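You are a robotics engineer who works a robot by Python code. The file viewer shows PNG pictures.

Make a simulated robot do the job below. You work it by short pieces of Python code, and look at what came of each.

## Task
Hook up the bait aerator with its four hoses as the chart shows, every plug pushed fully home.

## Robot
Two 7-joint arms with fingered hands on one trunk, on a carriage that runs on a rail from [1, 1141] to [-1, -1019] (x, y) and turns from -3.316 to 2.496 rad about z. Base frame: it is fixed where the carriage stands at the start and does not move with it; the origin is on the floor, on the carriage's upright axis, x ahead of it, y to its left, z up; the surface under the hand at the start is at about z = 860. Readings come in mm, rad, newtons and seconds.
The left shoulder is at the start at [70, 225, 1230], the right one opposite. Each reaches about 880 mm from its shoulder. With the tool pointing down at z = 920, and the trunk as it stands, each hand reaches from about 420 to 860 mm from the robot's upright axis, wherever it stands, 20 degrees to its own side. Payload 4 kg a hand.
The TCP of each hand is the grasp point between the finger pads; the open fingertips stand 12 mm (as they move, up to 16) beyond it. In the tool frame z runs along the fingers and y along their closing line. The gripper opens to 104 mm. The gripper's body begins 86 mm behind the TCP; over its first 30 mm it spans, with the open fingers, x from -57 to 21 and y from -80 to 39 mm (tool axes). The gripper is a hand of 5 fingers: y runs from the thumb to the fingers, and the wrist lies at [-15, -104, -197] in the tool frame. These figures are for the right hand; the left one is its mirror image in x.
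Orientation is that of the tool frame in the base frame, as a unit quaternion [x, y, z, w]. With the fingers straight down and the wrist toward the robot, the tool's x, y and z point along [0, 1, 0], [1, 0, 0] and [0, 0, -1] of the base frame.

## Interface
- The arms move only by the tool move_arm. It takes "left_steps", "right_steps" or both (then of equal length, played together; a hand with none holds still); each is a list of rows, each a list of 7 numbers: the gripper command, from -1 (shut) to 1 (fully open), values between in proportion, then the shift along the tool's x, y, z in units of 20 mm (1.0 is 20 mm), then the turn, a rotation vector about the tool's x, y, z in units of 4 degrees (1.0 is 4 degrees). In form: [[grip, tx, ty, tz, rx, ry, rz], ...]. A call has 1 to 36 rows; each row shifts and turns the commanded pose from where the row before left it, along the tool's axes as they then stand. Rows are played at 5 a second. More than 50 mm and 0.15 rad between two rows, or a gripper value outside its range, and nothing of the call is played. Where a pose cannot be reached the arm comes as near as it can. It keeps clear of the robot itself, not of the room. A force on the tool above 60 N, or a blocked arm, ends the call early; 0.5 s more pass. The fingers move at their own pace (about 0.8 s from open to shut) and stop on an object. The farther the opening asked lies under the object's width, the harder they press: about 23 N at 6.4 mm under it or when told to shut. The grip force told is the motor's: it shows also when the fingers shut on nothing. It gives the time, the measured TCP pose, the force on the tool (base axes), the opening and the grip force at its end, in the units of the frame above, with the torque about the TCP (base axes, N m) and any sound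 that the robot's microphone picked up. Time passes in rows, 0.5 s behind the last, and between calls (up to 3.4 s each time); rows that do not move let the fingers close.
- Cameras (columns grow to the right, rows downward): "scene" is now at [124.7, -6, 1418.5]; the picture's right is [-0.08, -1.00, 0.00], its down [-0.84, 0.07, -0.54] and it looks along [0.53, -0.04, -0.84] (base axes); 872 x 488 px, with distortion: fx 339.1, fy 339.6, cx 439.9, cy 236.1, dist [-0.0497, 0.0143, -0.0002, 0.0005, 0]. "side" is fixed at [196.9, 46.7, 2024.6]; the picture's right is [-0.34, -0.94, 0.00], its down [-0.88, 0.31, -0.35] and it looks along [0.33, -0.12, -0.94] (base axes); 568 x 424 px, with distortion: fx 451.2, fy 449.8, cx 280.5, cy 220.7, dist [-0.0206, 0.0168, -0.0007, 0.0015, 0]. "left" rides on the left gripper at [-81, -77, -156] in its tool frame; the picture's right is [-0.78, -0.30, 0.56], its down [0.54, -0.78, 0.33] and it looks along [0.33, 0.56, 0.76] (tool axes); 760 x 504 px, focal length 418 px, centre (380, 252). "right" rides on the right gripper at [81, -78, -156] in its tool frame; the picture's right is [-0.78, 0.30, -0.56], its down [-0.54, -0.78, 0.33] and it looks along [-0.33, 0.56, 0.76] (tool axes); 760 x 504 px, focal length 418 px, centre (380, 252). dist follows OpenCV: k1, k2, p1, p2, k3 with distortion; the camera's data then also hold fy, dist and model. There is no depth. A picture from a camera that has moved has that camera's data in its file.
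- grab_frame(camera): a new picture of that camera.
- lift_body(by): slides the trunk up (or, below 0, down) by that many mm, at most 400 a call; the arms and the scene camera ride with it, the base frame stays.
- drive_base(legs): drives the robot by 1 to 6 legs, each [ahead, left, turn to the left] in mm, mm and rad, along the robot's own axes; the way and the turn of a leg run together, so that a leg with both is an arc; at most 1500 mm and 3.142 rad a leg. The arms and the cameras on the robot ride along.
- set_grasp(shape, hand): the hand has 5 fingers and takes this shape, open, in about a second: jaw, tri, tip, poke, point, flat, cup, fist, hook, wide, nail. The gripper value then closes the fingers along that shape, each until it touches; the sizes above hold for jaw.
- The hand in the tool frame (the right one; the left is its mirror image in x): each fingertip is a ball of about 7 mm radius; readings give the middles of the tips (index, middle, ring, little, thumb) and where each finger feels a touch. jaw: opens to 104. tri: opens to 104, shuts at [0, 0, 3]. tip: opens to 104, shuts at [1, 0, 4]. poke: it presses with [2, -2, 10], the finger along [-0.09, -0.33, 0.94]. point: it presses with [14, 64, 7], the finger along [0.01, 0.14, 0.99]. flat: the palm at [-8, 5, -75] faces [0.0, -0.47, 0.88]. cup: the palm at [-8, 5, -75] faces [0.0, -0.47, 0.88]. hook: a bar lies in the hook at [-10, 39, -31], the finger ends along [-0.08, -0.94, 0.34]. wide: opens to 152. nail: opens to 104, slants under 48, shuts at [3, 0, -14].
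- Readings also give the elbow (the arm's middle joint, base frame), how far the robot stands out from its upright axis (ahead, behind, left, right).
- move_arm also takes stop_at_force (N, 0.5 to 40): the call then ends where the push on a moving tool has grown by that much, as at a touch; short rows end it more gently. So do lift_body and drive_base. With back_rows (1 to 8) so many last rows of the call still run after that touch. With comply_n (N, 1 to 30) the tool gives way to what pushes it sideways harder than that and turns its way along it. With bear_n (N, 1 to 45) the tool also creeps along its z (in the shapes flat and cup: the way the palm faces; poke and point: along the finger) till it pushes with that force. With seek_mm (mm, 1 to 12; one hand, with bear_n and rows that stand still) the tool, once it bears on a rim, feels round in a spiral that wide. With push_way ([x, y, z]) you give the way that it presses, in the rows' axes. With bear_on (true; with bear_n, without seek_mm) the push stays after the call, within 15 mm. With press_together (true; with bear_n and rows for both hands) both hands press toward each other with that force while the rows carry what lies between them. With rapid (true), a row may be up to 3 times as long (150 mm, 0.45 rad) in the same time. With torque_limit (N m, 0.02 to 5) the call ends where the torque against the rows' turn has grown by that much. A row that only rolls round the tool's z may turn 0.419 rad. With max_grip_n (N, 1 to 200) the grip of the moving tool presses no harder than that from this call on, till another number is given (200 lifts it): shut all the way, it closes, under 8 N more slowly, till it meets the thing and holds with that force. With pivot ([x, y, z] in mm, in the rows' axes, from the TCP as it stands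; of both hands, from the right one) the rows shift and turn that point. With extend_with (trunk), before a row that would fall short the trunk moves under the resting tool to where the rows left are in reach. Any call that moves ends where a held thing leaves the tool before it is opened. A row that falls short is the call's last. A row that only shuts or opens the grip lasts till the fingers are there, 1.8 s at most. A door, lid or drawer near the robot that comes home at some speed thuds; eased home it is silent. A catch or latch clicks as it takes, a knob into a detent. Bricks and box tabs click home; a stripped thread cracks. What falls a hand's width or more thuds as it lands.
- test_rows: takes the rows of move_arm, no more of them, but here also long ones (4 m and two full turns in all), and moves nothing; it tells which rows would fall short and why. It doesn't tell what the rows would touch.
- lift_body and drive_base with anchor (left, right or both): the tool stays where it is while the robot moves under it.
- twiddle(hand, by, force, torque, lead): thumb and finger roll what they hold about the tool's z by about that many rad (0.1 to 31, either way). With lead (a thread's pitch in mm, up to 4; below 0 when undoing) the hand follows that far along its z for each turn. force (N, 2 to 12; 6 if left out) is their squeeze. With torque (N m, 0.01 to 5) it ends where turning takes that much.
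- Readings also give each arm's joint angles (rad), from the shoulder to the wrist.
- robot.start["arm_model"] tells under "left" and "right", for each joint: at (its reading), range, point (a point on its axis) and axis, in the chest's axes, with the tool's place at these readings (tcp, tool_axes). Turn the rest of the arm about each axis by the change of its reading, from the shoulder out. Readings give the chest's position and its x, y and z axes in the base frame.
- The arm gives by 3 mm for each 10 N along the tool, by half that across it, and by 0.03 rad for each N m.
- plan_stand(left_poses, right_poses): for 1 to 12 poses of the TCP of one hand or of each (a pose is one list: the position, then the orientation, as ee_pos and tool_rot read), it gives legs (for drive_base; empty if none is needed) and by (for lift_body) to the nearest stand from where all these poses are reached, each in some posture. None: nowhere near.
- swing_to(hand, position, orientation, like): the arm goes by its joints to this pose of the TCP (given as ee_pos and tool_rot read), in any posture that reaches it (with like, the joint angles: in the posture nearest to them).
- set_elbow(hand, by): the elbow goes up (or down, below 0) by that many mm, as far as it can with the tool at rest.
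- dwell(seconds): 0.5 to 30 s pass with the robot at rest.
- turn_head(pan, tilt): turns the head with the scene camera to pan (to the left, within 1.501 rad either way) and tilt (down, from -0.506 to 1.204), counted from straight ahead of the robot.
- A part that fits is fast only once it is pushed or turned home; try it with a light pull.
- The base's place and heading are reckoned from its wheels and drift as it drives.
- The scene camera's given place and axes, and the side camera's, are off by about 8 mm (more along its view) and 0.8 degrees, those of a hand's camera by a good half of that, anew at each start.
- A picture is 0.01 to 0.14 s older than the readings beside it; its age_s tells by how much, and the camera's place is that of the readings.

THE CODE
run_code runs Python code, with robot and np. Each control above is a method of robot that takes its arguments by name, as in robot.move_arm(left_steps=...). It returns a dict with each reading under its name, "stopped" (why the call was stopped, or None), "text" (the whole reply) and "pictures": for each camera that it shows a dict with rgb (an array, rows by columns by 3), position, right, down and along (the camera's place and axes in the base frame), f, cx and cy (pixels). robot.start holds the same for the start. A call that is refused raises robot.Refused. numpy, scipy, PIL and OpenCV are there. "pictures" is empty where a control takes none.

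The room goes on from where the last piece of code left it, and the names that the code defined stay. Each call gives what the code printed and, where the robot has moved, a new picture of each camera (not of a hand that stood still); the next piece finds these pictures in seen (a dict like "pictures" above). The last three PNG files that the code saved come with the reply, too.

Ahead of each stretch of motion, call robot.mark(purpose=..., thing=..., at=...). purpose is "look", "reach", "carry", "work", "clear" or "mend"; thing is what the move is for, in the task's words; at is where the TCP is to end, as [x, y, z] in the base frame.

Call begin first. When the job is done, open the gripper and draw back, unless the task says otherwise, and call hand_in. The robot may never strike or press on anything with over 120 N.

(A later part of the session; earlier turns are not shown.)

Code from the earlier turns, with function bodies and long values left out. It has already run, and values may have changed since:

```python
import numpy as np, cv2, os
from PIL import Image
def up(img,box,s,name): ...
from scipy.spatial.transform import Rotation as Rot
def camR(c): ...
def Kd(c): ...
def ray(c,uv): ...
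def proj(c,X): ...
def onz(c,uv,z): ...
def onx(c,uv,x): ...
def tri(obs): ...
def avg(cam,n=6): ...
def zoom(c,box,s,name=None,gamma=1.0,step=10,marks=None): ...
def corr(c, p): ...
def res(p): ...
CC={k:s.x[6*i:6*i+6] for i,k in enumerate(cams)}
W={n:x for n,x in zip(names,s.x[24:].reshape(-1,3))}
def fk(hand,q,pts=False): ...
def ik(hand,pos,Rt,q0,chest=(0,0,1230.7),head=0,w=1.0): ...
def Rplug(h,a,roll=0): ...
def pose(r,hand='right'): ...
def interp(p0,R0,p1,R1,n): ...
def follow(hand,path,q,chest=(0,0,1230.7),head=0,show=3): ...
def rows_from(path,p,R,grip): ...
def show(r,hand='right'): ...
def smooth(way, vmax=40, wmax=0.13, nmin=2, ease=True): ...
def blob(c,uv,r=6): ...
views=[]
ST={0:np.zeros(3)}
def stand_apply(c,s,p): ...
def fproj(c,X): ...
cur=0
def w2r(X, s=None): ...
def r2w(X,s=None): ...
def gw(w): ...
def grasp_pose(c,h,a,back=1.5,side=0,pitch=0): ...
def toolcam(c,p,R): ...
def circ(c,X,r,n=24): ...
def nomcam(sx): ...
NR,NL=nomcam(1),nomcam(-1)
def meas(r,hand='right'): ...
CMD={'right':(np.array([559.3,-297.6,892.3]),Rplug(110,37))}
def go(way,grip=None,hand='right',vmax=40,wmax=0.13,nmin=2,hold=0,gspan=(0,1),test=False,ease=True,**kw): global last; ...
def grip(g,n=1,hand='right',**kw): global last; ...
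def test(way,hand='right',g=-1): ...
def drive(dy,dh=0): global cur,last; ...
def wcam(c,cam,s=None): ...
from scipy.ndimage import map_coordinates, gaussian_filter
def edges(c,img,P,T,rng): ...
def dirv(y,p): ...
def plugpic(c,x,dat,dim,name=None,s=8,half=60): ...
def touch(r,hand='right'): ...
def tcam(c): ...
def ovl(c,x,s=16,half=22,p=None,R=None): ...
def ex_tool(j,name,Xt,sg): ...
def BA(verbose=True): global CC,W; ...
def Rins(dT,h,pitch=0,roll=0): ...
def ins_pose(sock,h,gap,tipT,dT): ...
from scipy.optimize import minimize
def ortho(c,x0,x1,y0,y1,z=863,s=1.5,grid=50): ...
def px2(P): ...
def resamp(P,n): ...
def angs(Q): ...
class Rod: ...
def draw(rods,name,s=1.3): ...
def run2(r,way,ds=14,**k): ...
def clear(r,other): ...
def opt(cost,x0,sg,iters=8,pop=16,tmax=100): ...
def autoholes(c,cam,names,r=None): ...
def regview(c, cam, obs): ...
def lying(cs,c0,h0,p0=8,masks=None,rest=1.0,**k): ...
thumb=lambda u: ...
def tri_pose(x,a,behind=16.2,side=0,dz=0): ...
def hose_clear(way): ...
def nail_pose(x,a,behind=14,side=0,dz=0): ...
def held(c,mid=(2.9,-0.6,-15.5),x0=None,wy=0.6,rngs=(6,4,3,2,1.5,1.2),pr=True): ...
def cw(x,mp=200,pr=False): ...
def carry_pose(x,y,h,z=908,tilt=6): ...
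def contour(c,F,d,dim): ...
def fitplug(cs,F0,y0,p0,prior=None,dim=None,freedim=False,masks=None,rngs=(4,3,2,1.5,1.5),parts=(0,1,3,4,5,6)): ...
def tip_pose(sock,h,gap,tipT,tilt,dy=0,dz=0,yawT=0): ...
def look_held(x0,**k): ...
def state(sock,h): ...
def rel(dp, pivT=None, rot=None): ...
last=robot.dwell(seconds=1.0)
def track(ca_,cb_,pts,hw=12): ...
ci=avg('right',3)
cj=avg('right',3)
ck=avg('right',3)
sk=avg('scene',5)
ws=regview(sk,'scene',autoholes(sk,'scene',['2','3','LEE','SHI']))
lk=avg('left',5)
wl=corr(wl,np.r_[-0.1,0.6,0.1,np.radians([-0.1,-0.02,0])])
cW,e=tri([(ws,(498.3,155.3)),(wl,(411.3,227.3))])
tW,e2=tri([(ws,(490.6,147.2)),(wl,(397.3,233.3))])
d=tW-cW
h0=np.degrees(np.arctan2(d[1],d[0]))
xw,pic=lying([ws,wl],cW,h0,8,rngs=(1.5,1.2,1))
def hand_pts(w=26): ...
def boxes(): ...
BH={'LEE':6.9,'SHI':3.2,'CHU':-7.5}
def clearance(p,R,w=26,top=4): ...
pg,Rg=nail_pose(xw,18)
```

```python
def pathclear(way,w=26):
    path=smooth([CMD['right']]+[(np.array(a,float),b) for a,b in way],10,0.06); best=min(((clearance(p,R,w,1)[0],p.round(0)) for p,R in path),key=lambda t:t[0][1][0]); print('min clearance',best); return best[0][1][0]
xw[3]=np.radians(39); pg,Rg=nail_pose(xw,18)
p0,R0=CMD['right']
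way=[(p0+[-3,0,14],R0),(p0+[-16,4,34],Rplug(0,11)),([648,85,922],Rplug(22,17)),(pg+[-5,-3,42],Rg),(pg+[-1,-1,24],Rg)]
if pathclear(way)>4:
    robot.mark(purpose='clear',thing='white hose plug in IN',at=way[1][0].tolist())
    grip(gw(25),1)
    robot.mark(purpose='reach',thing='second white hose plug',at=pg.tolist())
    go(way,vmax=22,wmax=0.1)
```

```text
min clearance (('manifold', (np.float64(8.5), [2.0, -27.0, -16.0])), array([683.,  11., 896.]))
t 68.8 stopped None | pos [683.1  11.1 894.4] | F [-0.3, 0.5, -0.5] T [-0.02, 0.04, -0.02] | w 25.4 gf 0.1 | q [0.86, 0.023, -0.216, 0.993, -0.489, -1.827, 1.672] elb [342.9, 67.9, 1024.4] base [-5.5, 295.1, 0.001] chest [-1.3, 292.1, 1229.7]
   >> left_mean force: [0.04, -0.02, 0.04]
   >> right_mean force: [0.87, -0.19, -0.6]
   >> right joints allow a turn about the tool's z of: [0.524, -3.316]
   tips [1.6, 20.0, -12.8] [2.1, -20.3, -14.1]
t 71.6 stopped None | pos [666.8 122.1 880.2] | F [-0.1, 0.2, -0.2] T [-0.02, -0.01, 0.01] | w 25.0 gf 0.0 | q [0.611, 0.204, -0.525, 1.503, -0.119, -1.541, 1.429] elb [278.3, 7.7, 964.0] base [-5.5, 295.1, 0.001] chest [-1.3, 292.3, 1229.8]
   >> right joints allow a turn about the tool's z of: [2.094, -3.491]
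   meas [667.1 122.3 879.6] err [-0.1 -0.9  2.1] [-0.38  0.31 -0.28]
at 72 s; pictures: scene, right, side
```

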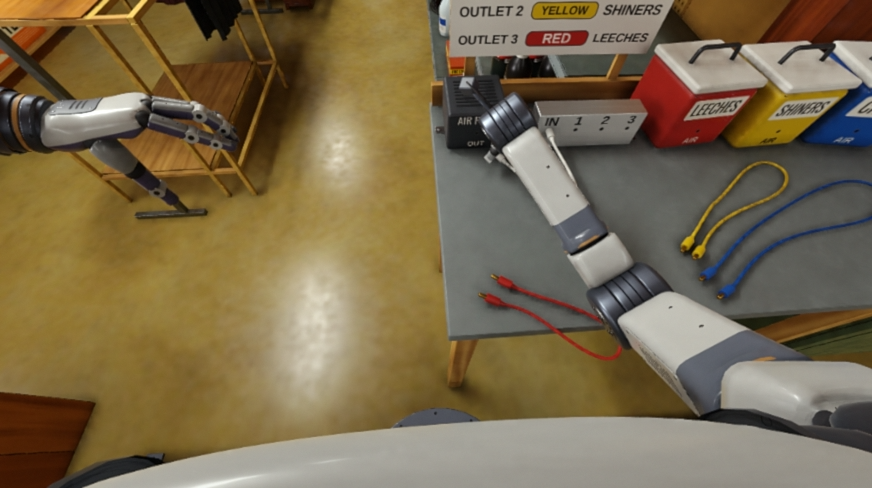

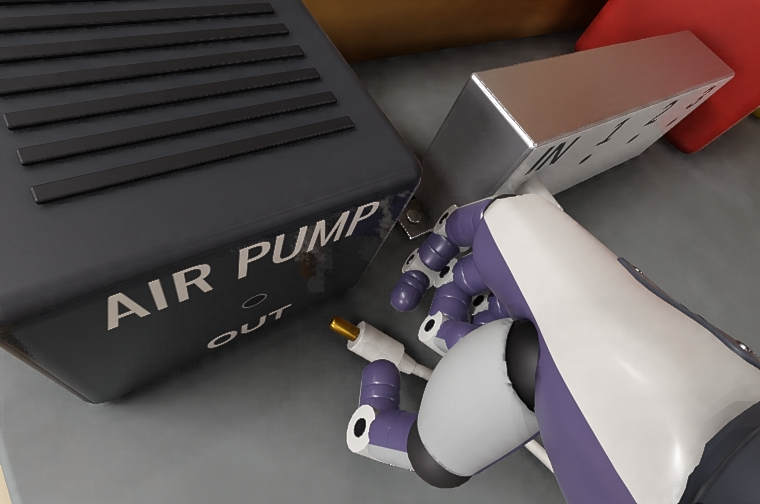

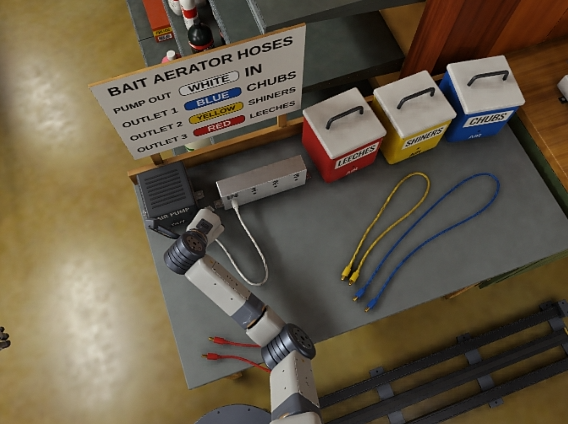

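```python
c10=avg('right',4); w=wcam(c10,'right'); print({n:fproj(w,W[n])[0].round(1) for n in ['OUT','1','2','3']})
def ring(c,w,n,h=0,rad=4.1,rng=3):
    # fit the light ring of a socket: returns the pixel of its centre
    img=gaussian_filter(c['rgb'].astype(float),(.5,.5,0)); g=img.min(2); e=np.cross([0,0,1],dirv(np.radians(h),0)); t=np.linspace(0,2*np.pi,48,endpoint=False)[:,None]
    u0=fproj(w,W[n])[0]; best=None
    def pts(r): return fproj(w,W[n]+r*(np.cos(t)*e+np.sin(t)*[0,0,1]))
    def sc(x):
        f=lambda U:map_coordinates(g,[U[:,1]+x[1],U[:,0]+x[0]],order=1).mean()
        return -(f(pts(x[2]))-0.6*f(pts(x[2]-1.2))-0.4*f(pts(x[2]+1.2)))
    x0=min(([a,b,rad] for a in np.arange(-rng,rng+.1,.5) for b in np.arange(-rng,rng+.1,.5)),key=sc)
    x=minimize(sc,x0,method='Nelder-Mead').x; print('ring',n,x.round(2)); return tuple(u0+x[:2])
o={'OUT':ring(c10,w,'OUT',rng=5)}
for n,uv in {'1':(585,159),'2':(634,138),'3':(673,121)}.items(): o[n]=blob(c10,uv,7)
print({n:(np.array(o[n])-fproj(w,W[n])[0]).round(1) for n in o})
views.append(dict(cam='right',c=c10,obs=o,stand=cur)); BA(); wr=views[-1]['cc']
thumb=lambda u:((u[:,0]-381)**2+(u[:,1]-379)**2>22**2)
a=onz(wr,(356,335),872.5); t=onz(wr,(333,320),876); h0=np.degrees(np.arctan2(*(t-a)[[1,0]]))
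xw,pic=lying([wr,ws,wl],a-12*dirv(np.radians(h0),0),h0,12,masks=[thumb,None,None],rngs=(3,2,1.5,1.2)); Image.fromarray(pic).save('a.png')
zoom(c10,(470,120,700,230),6,'b.png')
```

```text
{'OUT': array([250.5, 298.9]), '1': array([583. , 157.3]), '2': array([630.9, 136.9]), '3': array([670. , 120.4])}
ring OUT [3.44 1.71 4.37]
{'OUT': array([3.4, 1.7]), '1': array([1.8, 1.5]), '2': array([1.7, 1.3]), '3': array([4.5, 6.6])}
scene [-5.43 -0.62  8.3 ] [-0.46 -0.03 -0.65]
side [-0.43 -0.38  3.79] [ 0.15 -0.33  0.31]
left [-3.05 -2.21 -5.07] [-0.23  0.12  0.2 ]
right [-1.01 -7.54 -4.72] [-0.15  0.19 -0.08]
stands {0: [0.0, 0.0, -0.0], 1: [-0.24, -0.87, 0.05]}
scene rms 0.25 max 0.62 [-0.01 -0.07 -0.07] [-0.01  0.03  0.  ]
left rms 0.17 max 0.26 [-0.16  0.24  0.01] [-0.04 -0.04  0.  ]
right rms 0.08 max 0.10 [ 0.13  0.18 -0.19] [-0.03  0.03  0.01]
right rms 0.09 max 0.15 [-0.39 -0.09 -0.23] [-0.01 -0.03  0.03]
right rms 0.11 max 0.11 [ 0.17  0.14 -0.23] [-0.04  0.03 -0.03]
right rms 2.67 max 5.31 [-0.27 -0.38 -0.15] [ 0.05 -0.1  -0.11]
known [[-2.1, 0.7], [1.2, -5.6], [-0.1, -1.5], [2.1, 0.4], [-0.1, -1.2], [-0.5, -0.4], [-0.2, 0.4], [-0.6, -0.5]]
extra [[0.1, -0.3, 0.4], [0.5, 0.0, -0.5, 0.3, -0.2]]
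{'OUT': [700.0, 170.4, 909.2], 'IN': [700.4, 10.8, 909.1], '1': [700.3, -49.1, 909.2], '2': [700.2, -109.1, 909.2], '3': [700.0, -169.1, 909.2], 'LEE': [684.7, -331.4, 908.6], 'SHI': [675.0, -524.6, 908.6], 'CHU': [667.0, -712.4, 908.6]}
lying: face [676.84 128.33 873.32] heading,pitch [38.56 15.52]
at 72 s; pictures: a.png, b.png
```

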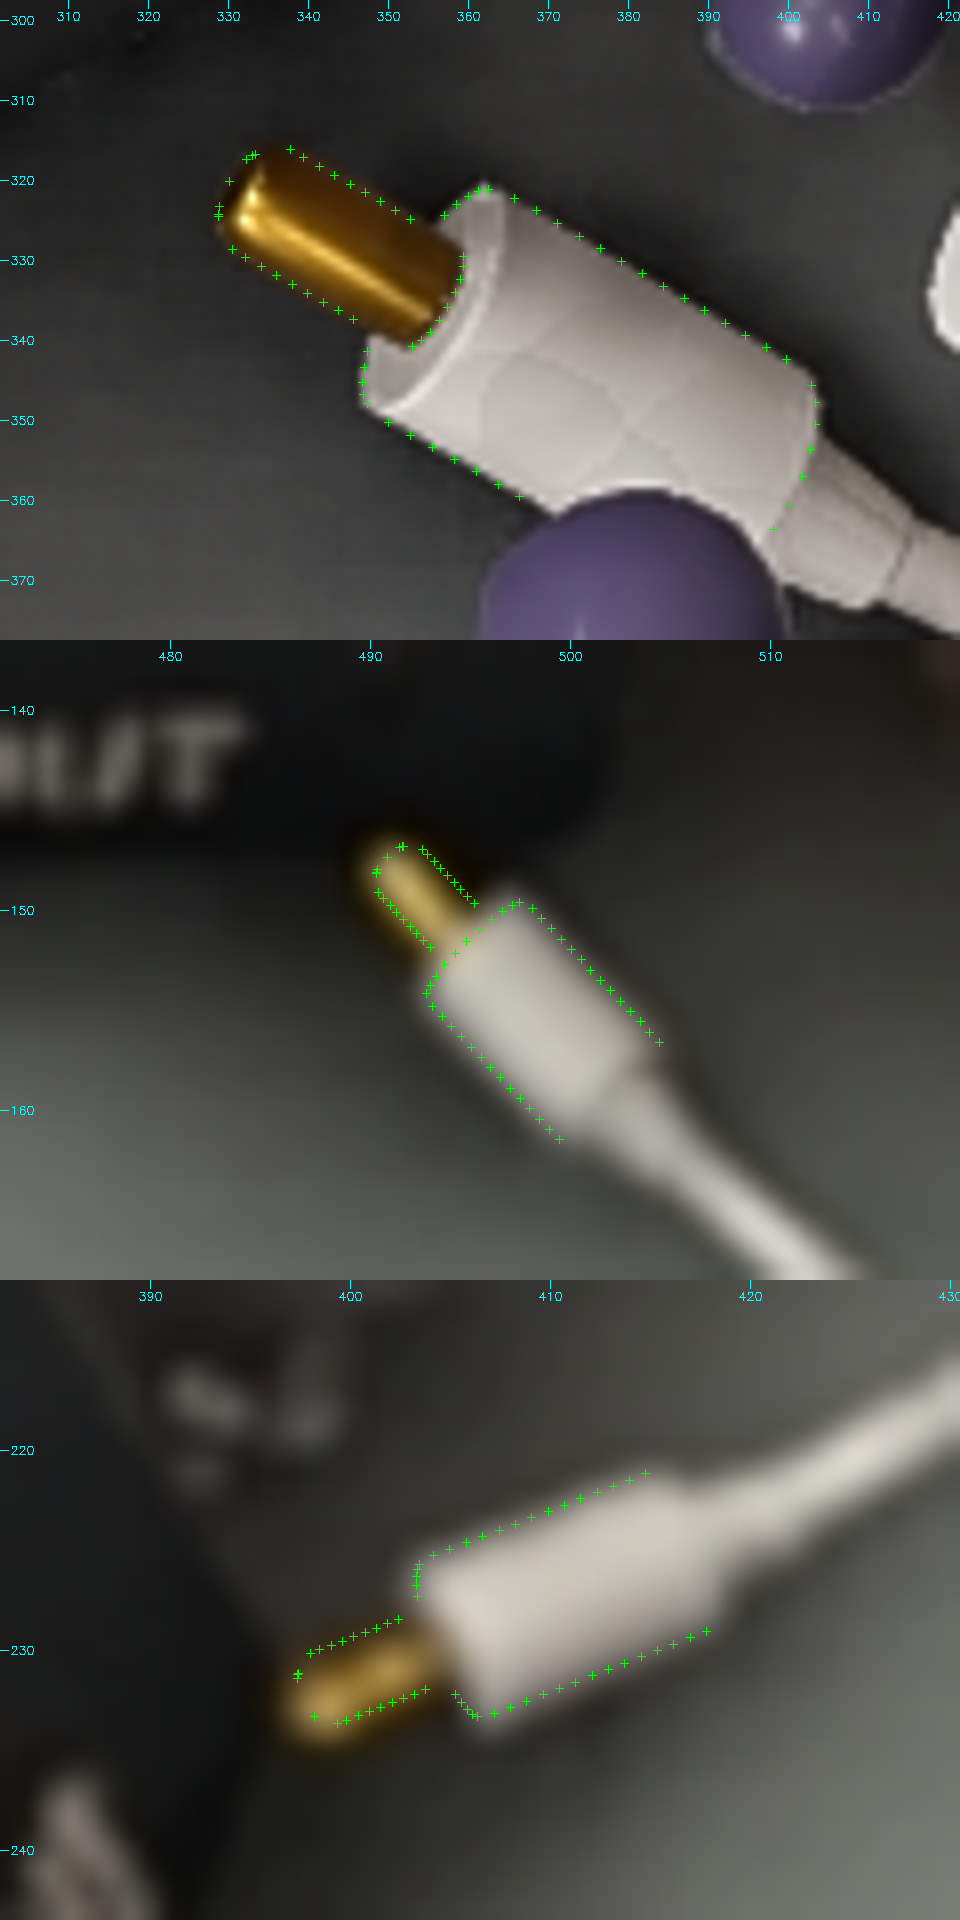

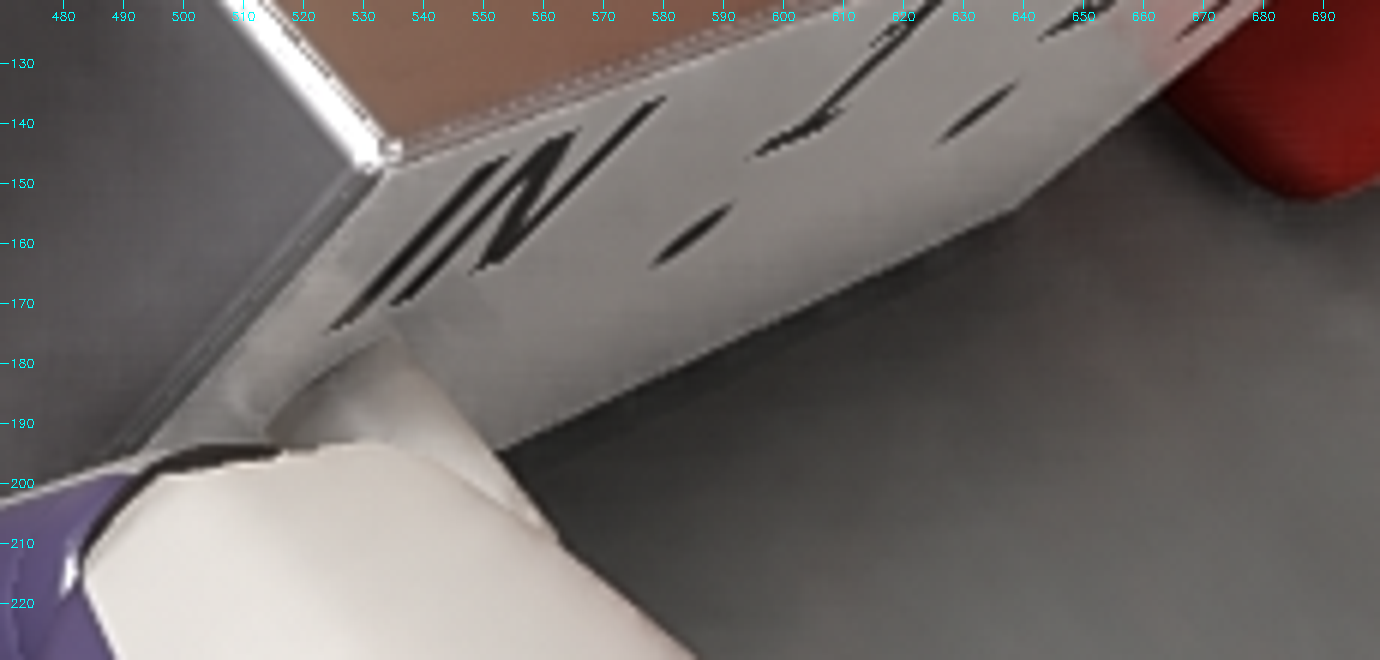

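```python
del views[-1]['obs']['3']; BA(False); wr=views[-1]['cc']; print({n:W[n].round(1).tolist() for n in ['OUT','IN','3']},ST[cur])
xw,pic=lying([wr,ws,wl],xw[:3]-12*dirv(*xw[3:5]),np.degrees(xw[3]),15,masks=[thumb,None,None],rngs=(2,1.5,1.2))
def handpose(w):
    # true tool pose (world) from a registered right-camera view
    t=corr(NR,CC['right']); R=Rot.from_matrix(camR(w).T@np.linalg.inv(camR(t).T)).as_matrix(); return w['position']-R@t['position'],R
def sync(w):
    p,R=handpose(w); p=w2r(p); print('sync: cmd',CMD['right'][0].round(1),'seen',p.round(1),'meas',meas(last)[0].round(1)); return p
pseen=sync(wr); bias=(pseen-CMD['right'][0])*0.6
pg,Rg=nail_pose(xw,21); print(pg,clearance(pg,Rg,26,1))
robot.mark(purpose='reach',thing='second white hose plug',at=pg.tolist())
pc=pg-bias*[1,1,0]
go([(pc+[0,0,12],Rg),(pc+[0,0,-1],Rg)],vmax=5,stop_at_force=4)
```

```text
{'OUT': [700.3, 170.4, 909.3], 'IN': [700.3, 10.8, 909.2], '3': [700.0, -169.0, 909.3]} [ 0.16 -0.27 -0.  ]
lying: face [677.1  128.37 873.27] heading,pitch [38.36 15.44]
sync: cmd [667.1 123.2 877.6] seen [667.6 122.7 879.3] meas [667.1 122.3 879.6]
[668.55 122.73 853.71] [('pump', (np.float64(11.2), [2.0, 32.0, -16.0]))]
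t 73.3 stopped None | pos [667.6 123.7 854.7] | F [-0.7, -0.3, 0.3] T [-0.01, -0.01, 0.01] | w 25.0 gf 0.0 | q [0.56, 0.216, -0.529, 1.485, -0.129, -1.438, 1.487] elb [261.0, 5.6, 957.1] base [-5.5, 295.1, 0.001] chest [-1.3, 292.1, 1230.0]
   >> right_touch: [-, -, -, -, [-1.9, -22.6, -6.9]]
   >> right joints allow a turn about the tool's z of: [2.094, -1.396]
   meas [667.8 123.1 854.2] err [-0.4  0.   1.4] [-0.23  0.33  0.1 ]
at 73 s; pictures: scene, right, side
```

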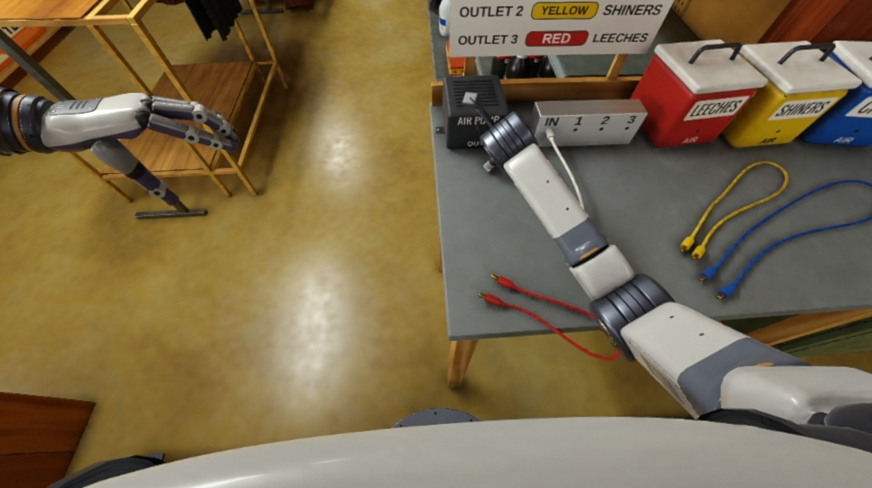

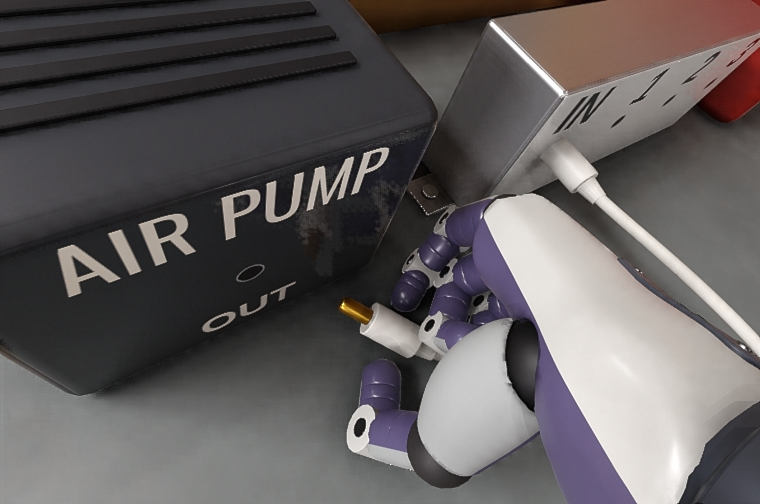

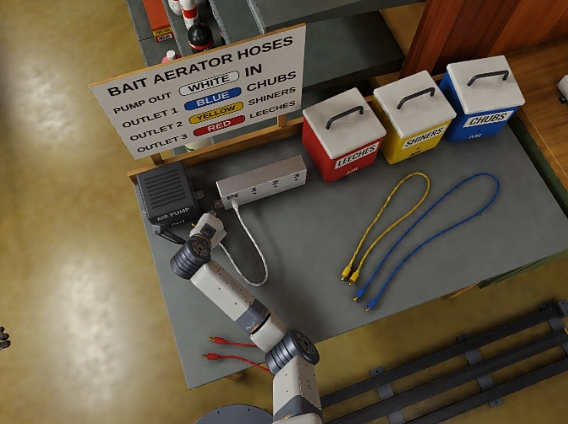

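```python
c11=avg('right',2)
grip(-1,1,max_grip_n=8)
c,xh,tipT,dT,pic=look_held(np.r_[17,-.6,-14,0,0.08]); Image.fromarray(pic).save('a.png')
ok=len(touch(last))==2 and abs(xh[2]+14)<3
if ok:
    pi,Ri=tip_pose('OUT',0,12,tipT,20,dz=0); print(pi)
    p0,R0=CMD['right']
    way=[(p0+[-1,0,12],R0),([658,148,882],Rplug(20,20.5)),(pi+[-3,-2,0],Rplug(2,20)),(pi,Ri)]
    if pathclear(way,15)>5:
        robot.mark(purpose='carry',thing='second white hose plug to pump OUT',at=pi.tolist())
        go(way,vmax=12,wmax=0.08,max_grip_n=11)
        c12,xh,tipT,dT,pic=look_held(xh); Image.fromarray(pic).save('a.png'); off,dw=state('OUT',0)
        zoom(c12,(250,230,450,400),6,'b.png',gamma=.7,marks=fproj(wcam(c12,'right'),W['OUT']))
```

```text
t 74.8 stopped None | pos [667.5 123.6 854.6] | F [0.0, 0.5, -0.1] T [0.02, -0.04, 0.01] | w 9.7 gf 8.2 | q [0.56, 0.216, -0.529, 1.485, -0.129, -1.438, 1.487] elb [261.0, 5.6, 957.1] base [-5.5, 295.1, 0.001] chest [-1.3, 292.1, 1230.0]
   >> left_mean force: [-0.07, 0.31, -0.24]
   >> right_mean force: [-0.18, -0.06, 0.32]
   >> right_touch: [[3.7, 6.8, -15.3], -, -, -, [4.0, -8.7, -16.4]]
   >> right joints allow a turn about the tool's z of: [2.094, -1.396]
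   tips [4.1, 11.5, -14.0] [3.2, -14.2, -15.6]
held: face [ 16.85  -1.44 -15.1 ] yaw,tilt [-3.08  3.04] tip [ 30.51  -2.18 -14.37] tip px [339.89 306.62]
[664.41 168.57 885.32]
min clearance (('pump', (np.float64(11.8), [1.0, 32.0, -17.0])), array([668., 123., 857.]))
t 77.5 stopped None | pos [662.9 168.5 887.7] | F [0.1, 0.0, -0.4] T [0.01, 0.01, 0.03] | w 7.8 gf 10.6 | q [0.787, -0.054, -0.625, 1.154, -0.346, -1.895, 2.077] elb [321.2, 97.8, 1002.0] base [-5.5, 295.1, 0.001] chest [-1.0, 292.0, 1229.5]
   >> right_touch: [[3.7, 5.8, -14.5], -, -, -, [2.8, -8.3, -13.8]]
   >> right joints allow a turn about the tool's z of: [1.222, -5.236]
   meas [663.4 168.3 887.8] err [-1.  -0.3  2.5] [-0.11  0.15 -0.13]
held: face [ 16.33  -2.83 -15.42] yaw,tilt [-9.44  0.19] tip [ 29.84  -5.07 -15.37] tip px [339.95 312.95]
tip rel hole (in,left,up) [-14.05   3.6    2.49] plug heading 10.0 pitch 19.4
at 79 s; pictures: scene, right, side, a.png, b.png
```

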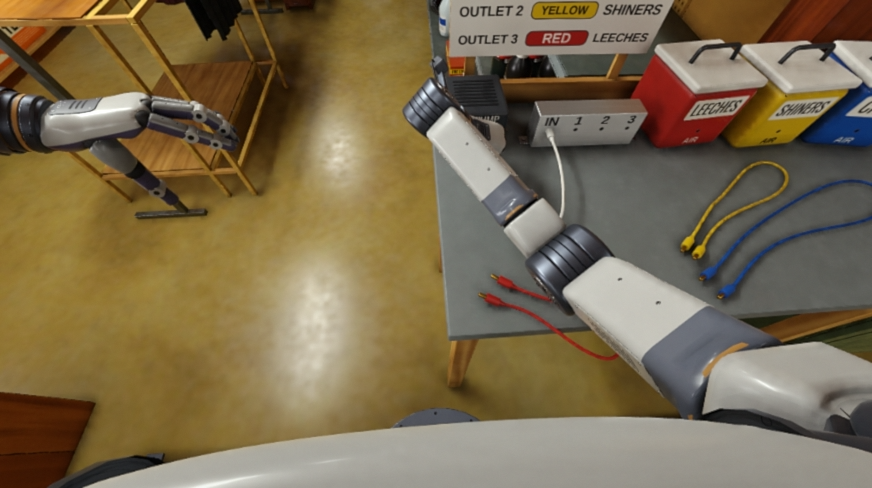

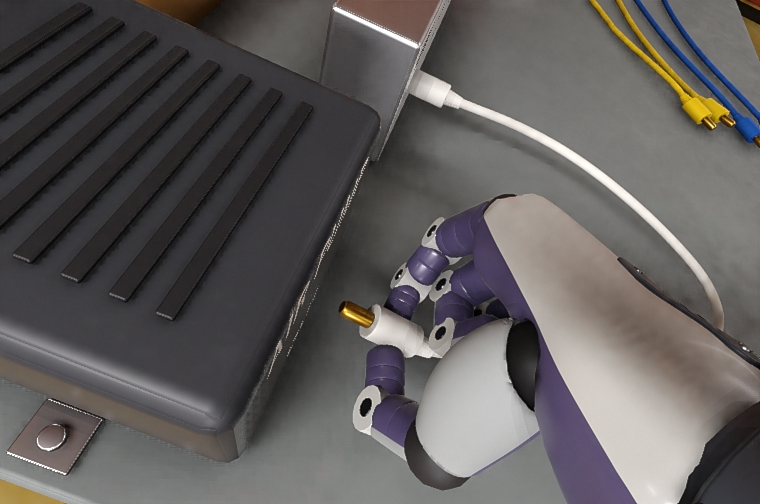

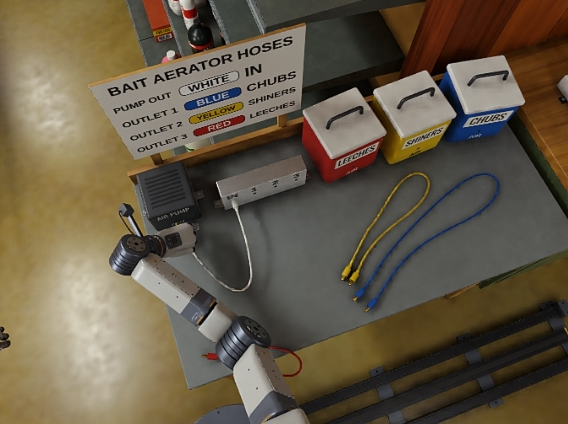

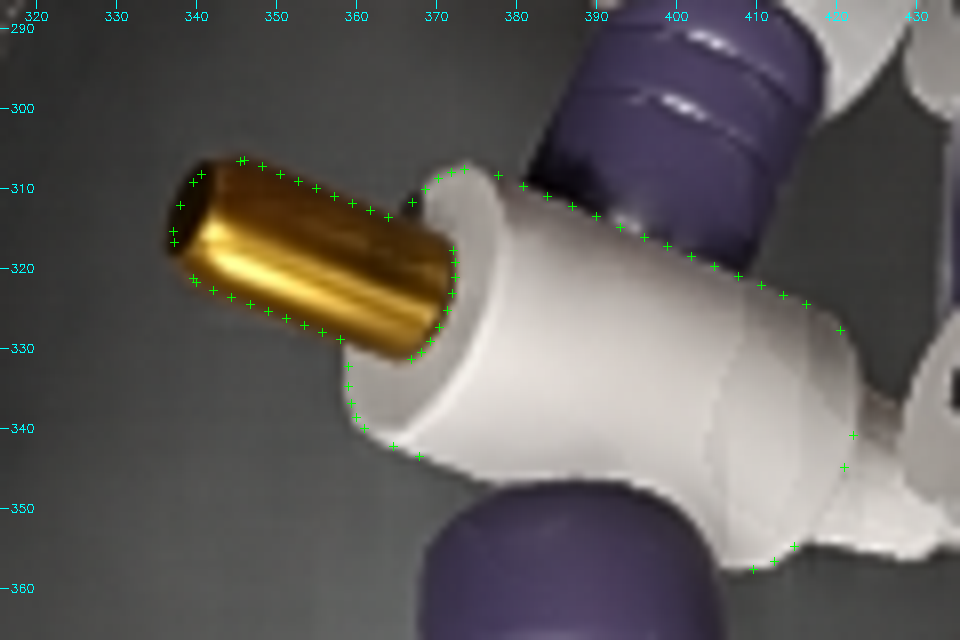

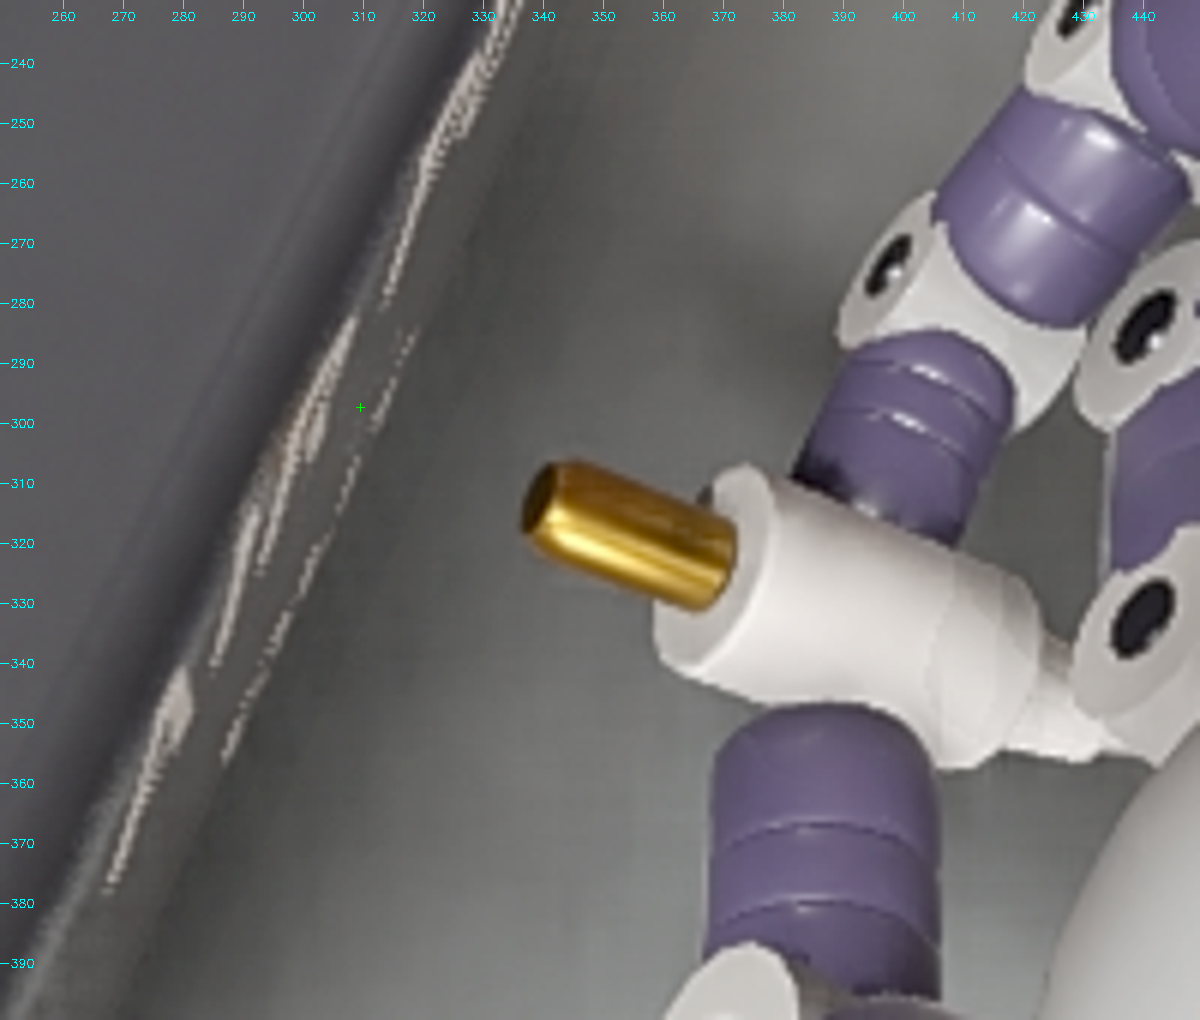

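```python
A=zoom(c10,(270,10,370,140),6,gamma=.6); B=zoom(c11,(280,0,380,130),6,gamma=.6); C=zoom(c12,(225,40,325,170),6,gamma=.6)
Image.fromarray(np.hstack([A,B,C])).save('a.png')
A=zoom(c10,(0,100,100,220),7,gamma=.6); C=zoom(c12,(55,230,195,350),7,gamma=.6)
Image.fromarray(np.hstack([A,C])).save('b.png')
```

```text
at 79 s; pictures: a.png, b.png
```

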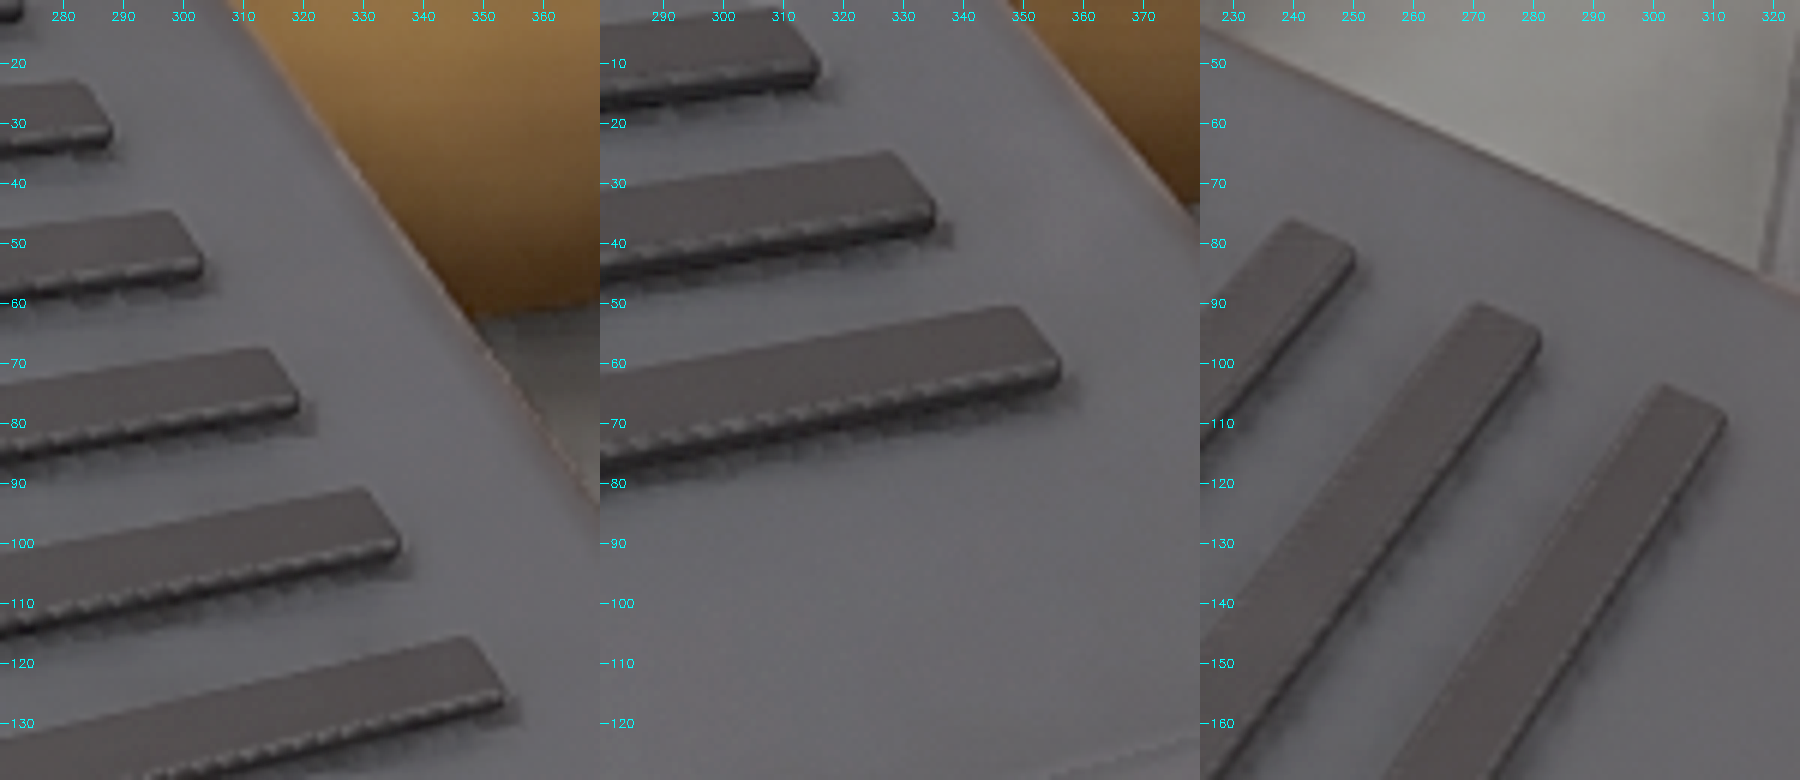

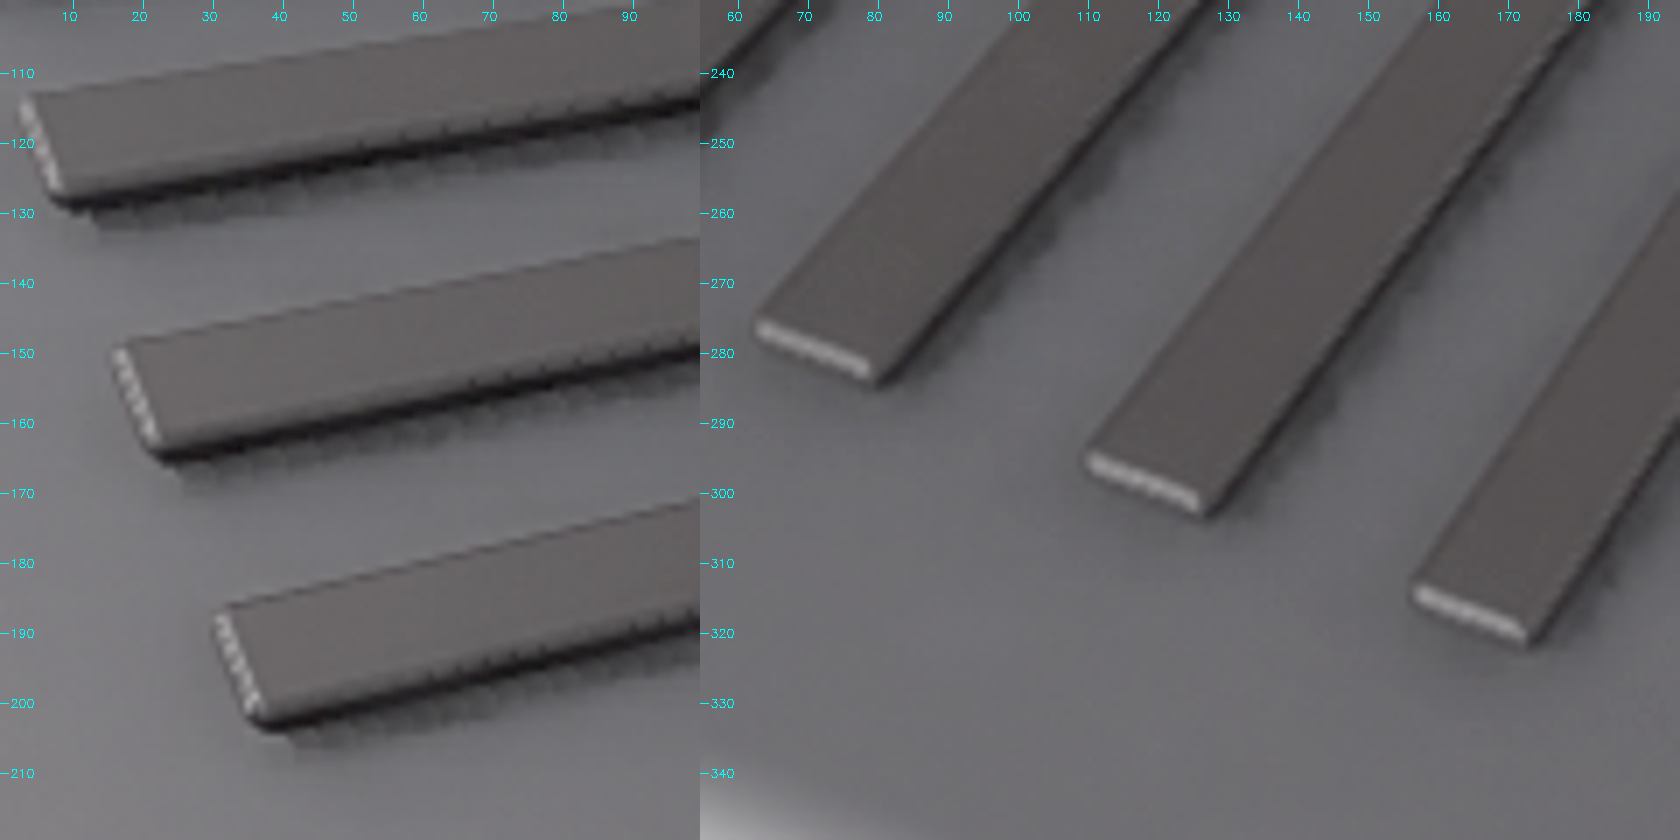

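```python
j10=len(views)-1
views[j10]['obs'].update(rR1=(350.7,119.8),rR2=(333.2,94.8),rR3=(316.8,71.3),rL1=(33.4,194.2),rL2=(19.2,155.8),rL3=(5.5,120.2))
w=wcam(c11,'right'); o={'OUT':ring(c11,w,'OUT',rng=5)}
for n,uv in {'1':(620,122),'2':(671,102)}.items(): o[n]=blob(c11,uv,9)
o.update(rR1=(352.7,55),rR2=(331.8,28.7),rR3=(312.5,4.8))
views.append(dict(cam='right',c=c11,obs=o,stand=cur))
views.append(dict(cam='right',c=c12,obs=dict(rR1=(307.2,105.8),rR2=(276.2,92.4),rR3=(245,78.4),rL1=(164.5,317.2),rL2=(118,298.4),rL3=(70.7,279.3)),stand=cur))
BA(); print({n:W[n].round(1) for n in W if n[:2] in('rR','rL')})
def state2(w,sock,h):
    p,R=handpose(w); n=dirv(np.radians(h),0); B=np.c_[n,np.cross([0,0,1],n),[0,0,1]]
    d=B.T@R@dT; off=B.T@(p+R@tipT-W[sock]); print('seen: tip rel hole (in,left,up)',off,'plug heading %.1f pitch %.1f'%(np.degrees(np.arctan2(d[1],d[0])),np.degrees(np.arcsin(d[2])))); return off,d
xh,tipT,dT,pic=held(c12,mid=(3.3,-1.2,-15),wy=0.3,x0=xh)
state('OUT',0); off,dw=state2(views[-1]['cc'],'OUT',0)
l12=avg('left',5); zoom(l12,(340,150,460,270),8,'a.png',gamma=.7)
```

```text
ring OUT [ 1.68 -0.    4.44]
scene [-5.24 -0.58  8.33] [-0.46 -0.04 -0.65]
side [-0.44 -0.41  4.21] [ 0.15 -0.32  0.33]
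left [-3.03 -2.23 -4.89] [-0.23  0.12  0.22]
right [-1.28 -7.29 -4.65] [-0.12  0.23 -0.08]
stands {0: [-0.0, 0.0, 0.0], 1: [0.25, -0.29, -0.01]}
right rms 0.05 max 0.07 [ 0.1   0.18 -0.2 ] [-0.02  0.03  0.01]
right rms 0.03 max 0.05 [-0.18 -0.09 -0.06] [-0.   -0.03  0.02]
right rms 0.11 max 0.11 [ 0.14  0.12 -0.23] [-0.04  0.03 -0.03]
right rms 0.16 max 0.31 [-0.11 -0.46 -0.18] [ 0.03 -0.05 -0.  ]
right rms 0.13 max 0.27 [-0.19 -0.13 -0.3 ] [ 0.02  0.01 -0.04]
right rms 0.16 max 0.32 [-0.4   0.61  0.42] [-0.04 -0.01 -0.  ]
known [[-2.0, 0.5], [1.6, -5.9], [0.1, -1.8], [2.4, 0.2], [-0.2, -1.1], [-0.6, -0.3], [-0.2, 0.4], [-0.6, -0.5]]
extra [[0.2, -0.4, 0.4], [0.5, 0.1, -0.4, 0.3, -0.2]]
{'OUT': [700.3, 170.2, 909.3], 'IN': [700.2, 10.7, 909.3], '1': [700.1, -49.2, 909.3], '2': [700.0, -109.2, 909.3], '3': [699.9, -169.1, 909.3], 'LEE': [684.5, -331.4, 908.7], 'SHI': [674.7, -524.4, 908.7], 'CHU': [666.7, -712.1, 908.7]}
{'rR1': array([727.4, 126.1, 961.5]), 'rR2': array([739.3, 126.1, 961.6]), 'rR3': array([751.5, 125.8, 961.3]), 'rL1': array([727.9, 214.5, 960.8]), 'rL2': array([739.9, 214.4, 960.7]), 'rL3': array([752. , 214.4, 960.6])}
held: face [ 16.47  -3.15 -15.72] yaw,tilt [-9.49 -0.08] tip [ 29.98  -5.41 -15.74] tip px [339.93 312.93]
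tip rel hole (in,left,up) [-13.91   4.06   2.81] plug heading 10.0 pitch 19.6
seen: tip rel hole (in,left,up) [-13.62   3.69   2.79] plug heading 10.1 pitch 19.5
at 79 s; pictures: a.png
```

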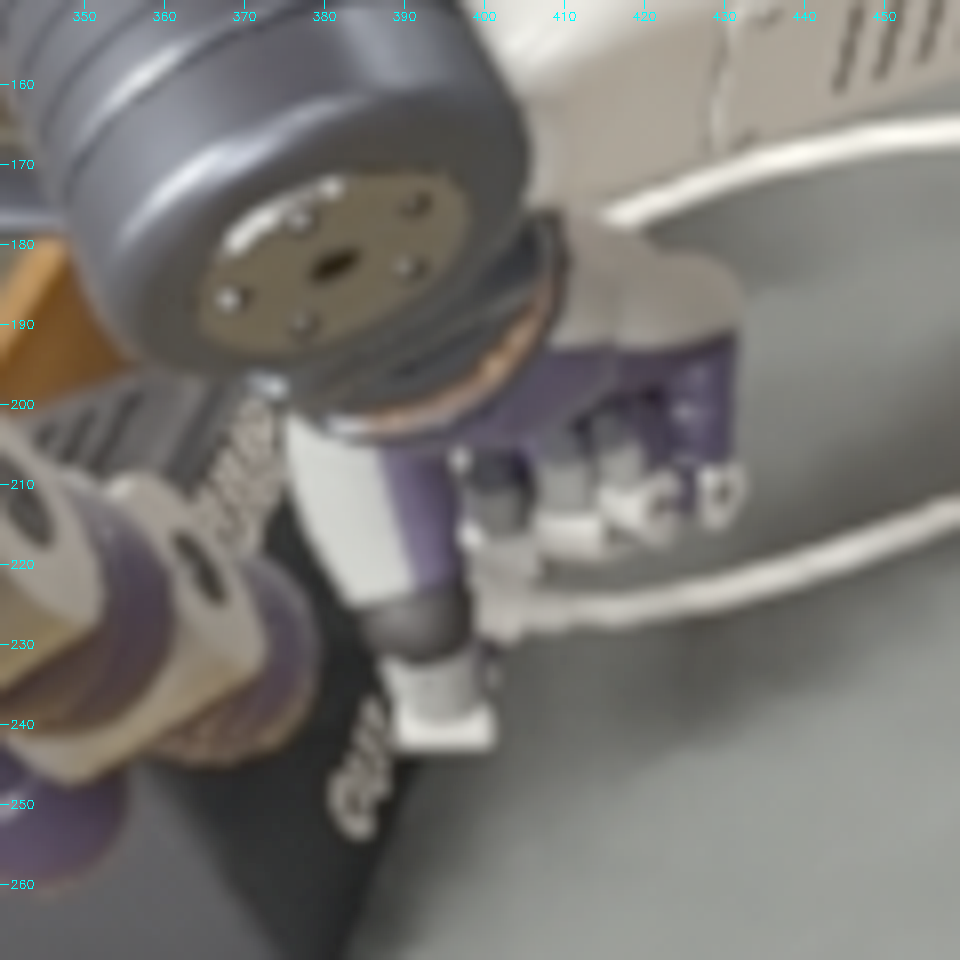

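```python
def klt_obs(v,c,names,hw=10):
    # follow known points of view v into picture c, starting from their predicted places
    w=wcam(c,'right'); A=cv2.cvtColor(v['c']['rgb'],cv2.COLOR_RGB2GRAY); B=cv2.cvtColor(c['rgb'],cv2.COLOR_RGB2GRAY)
    p0=np.float32([v['obs'][n] for n in names])[:,None]; g=np.float32(fproj(w,np.array([W[n] for n in names])))[:,None].copy(); g0=g.copy()
    p,st,e=cv2.calcOpticalFlowPyrLK(A,B,p0,g,winSize=(2*hw+1,2*hw+1),maxLevel=1,flags=cv2.OPTFLOW_USE_INITIAL_FLOW)
    print('klt',{n:(p[i,0]-g0[i,0]).round(1).tolist() for i,n in enumerate(names)})
    return {n:tuple(p[i,0].astype(float)) for i,n in enumerate(names) if st[i]}
aimT=tipT-2*dT; ob=off-2*dw
robot.mark(purpose='work',thing='second white hose plug into pump OUT',at=[686,170,894])
go([rel([-off[0]-4,-ob[1],-ob[2]])],vmax=3,nmin=3)
c13,xh,tipT,dT,pic=(lambda c:(c,)+held(c,mid=(3.3,-1.2,-15),wy=0.3,x0=xh,rngs=(2,1.5,1.2)))(avg('right',3)); Image.fromarray(pic).save('a.png')
w13=regview(c13,'right',klt_obs(views[-1],c13,['rR1','rR2','rR3','rL1','rL2','rL3']))
state('OUT',0); off,dw=state2(w13,'OUT',0)
```

```text
t 80.7 stopped None | pos [672.4 163.9 884.1] | F [-0.1, -0.3, -0.1] T [0.04, 0.01, 0.01] | w 0.1 gf 10.6 | q [0.826, -0.03, -0.67, 1.105, -0.276, -1.871, 2.11] elb [333.4, 93.9, 1010.9] base [-5.5, 295.1, 0.001] chest [-1.2, 292.0, 1229.9]
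   >> right_touch: [-, [-7.4, 4.8, -30.2], -, -, -]
   >> right joints allow a turn about the tool's z of: [1.222, -2.443]
   meas [673.1 164.4 883.7] err [-1.  -0.8  0.5] [-0.06  0.22 -0.08]
held: face [ 16.5   -2.87 -16.63] yaw,tilt [-10.88  -6.33] tip [ 29.87  -5.44 -18.14] tip px [343.05 311.82]
klt {'rR1': [-2.299999952316284, 3.200000047683716], 'rR2': [-2.4000000953674316, 3.0999999046325684], 'rR3': [-2.5999999046325684, 3.0999999046325684], 'rL1': [-3.5999999046325684, 4.300000190734863], 'rL2': [-3.4000000953674316, 4.5], 'rL3': [-3.5999999046325684, 4.300000190734863]}
  reg right [ 0.8  -0.97 -0.07] [ 0.04  0.03 -0.  ]
tip rel hole (in,left,up) [-4.97 -0.74  1.56] plug heading 12.0 pitch 25.7
seen: tip rel hole (in,left,up) [-4.69 -1.24  1.94] plug heading 12.0 pitch 25.7
at 81 s; pictures: scene, right, side, a.png
```

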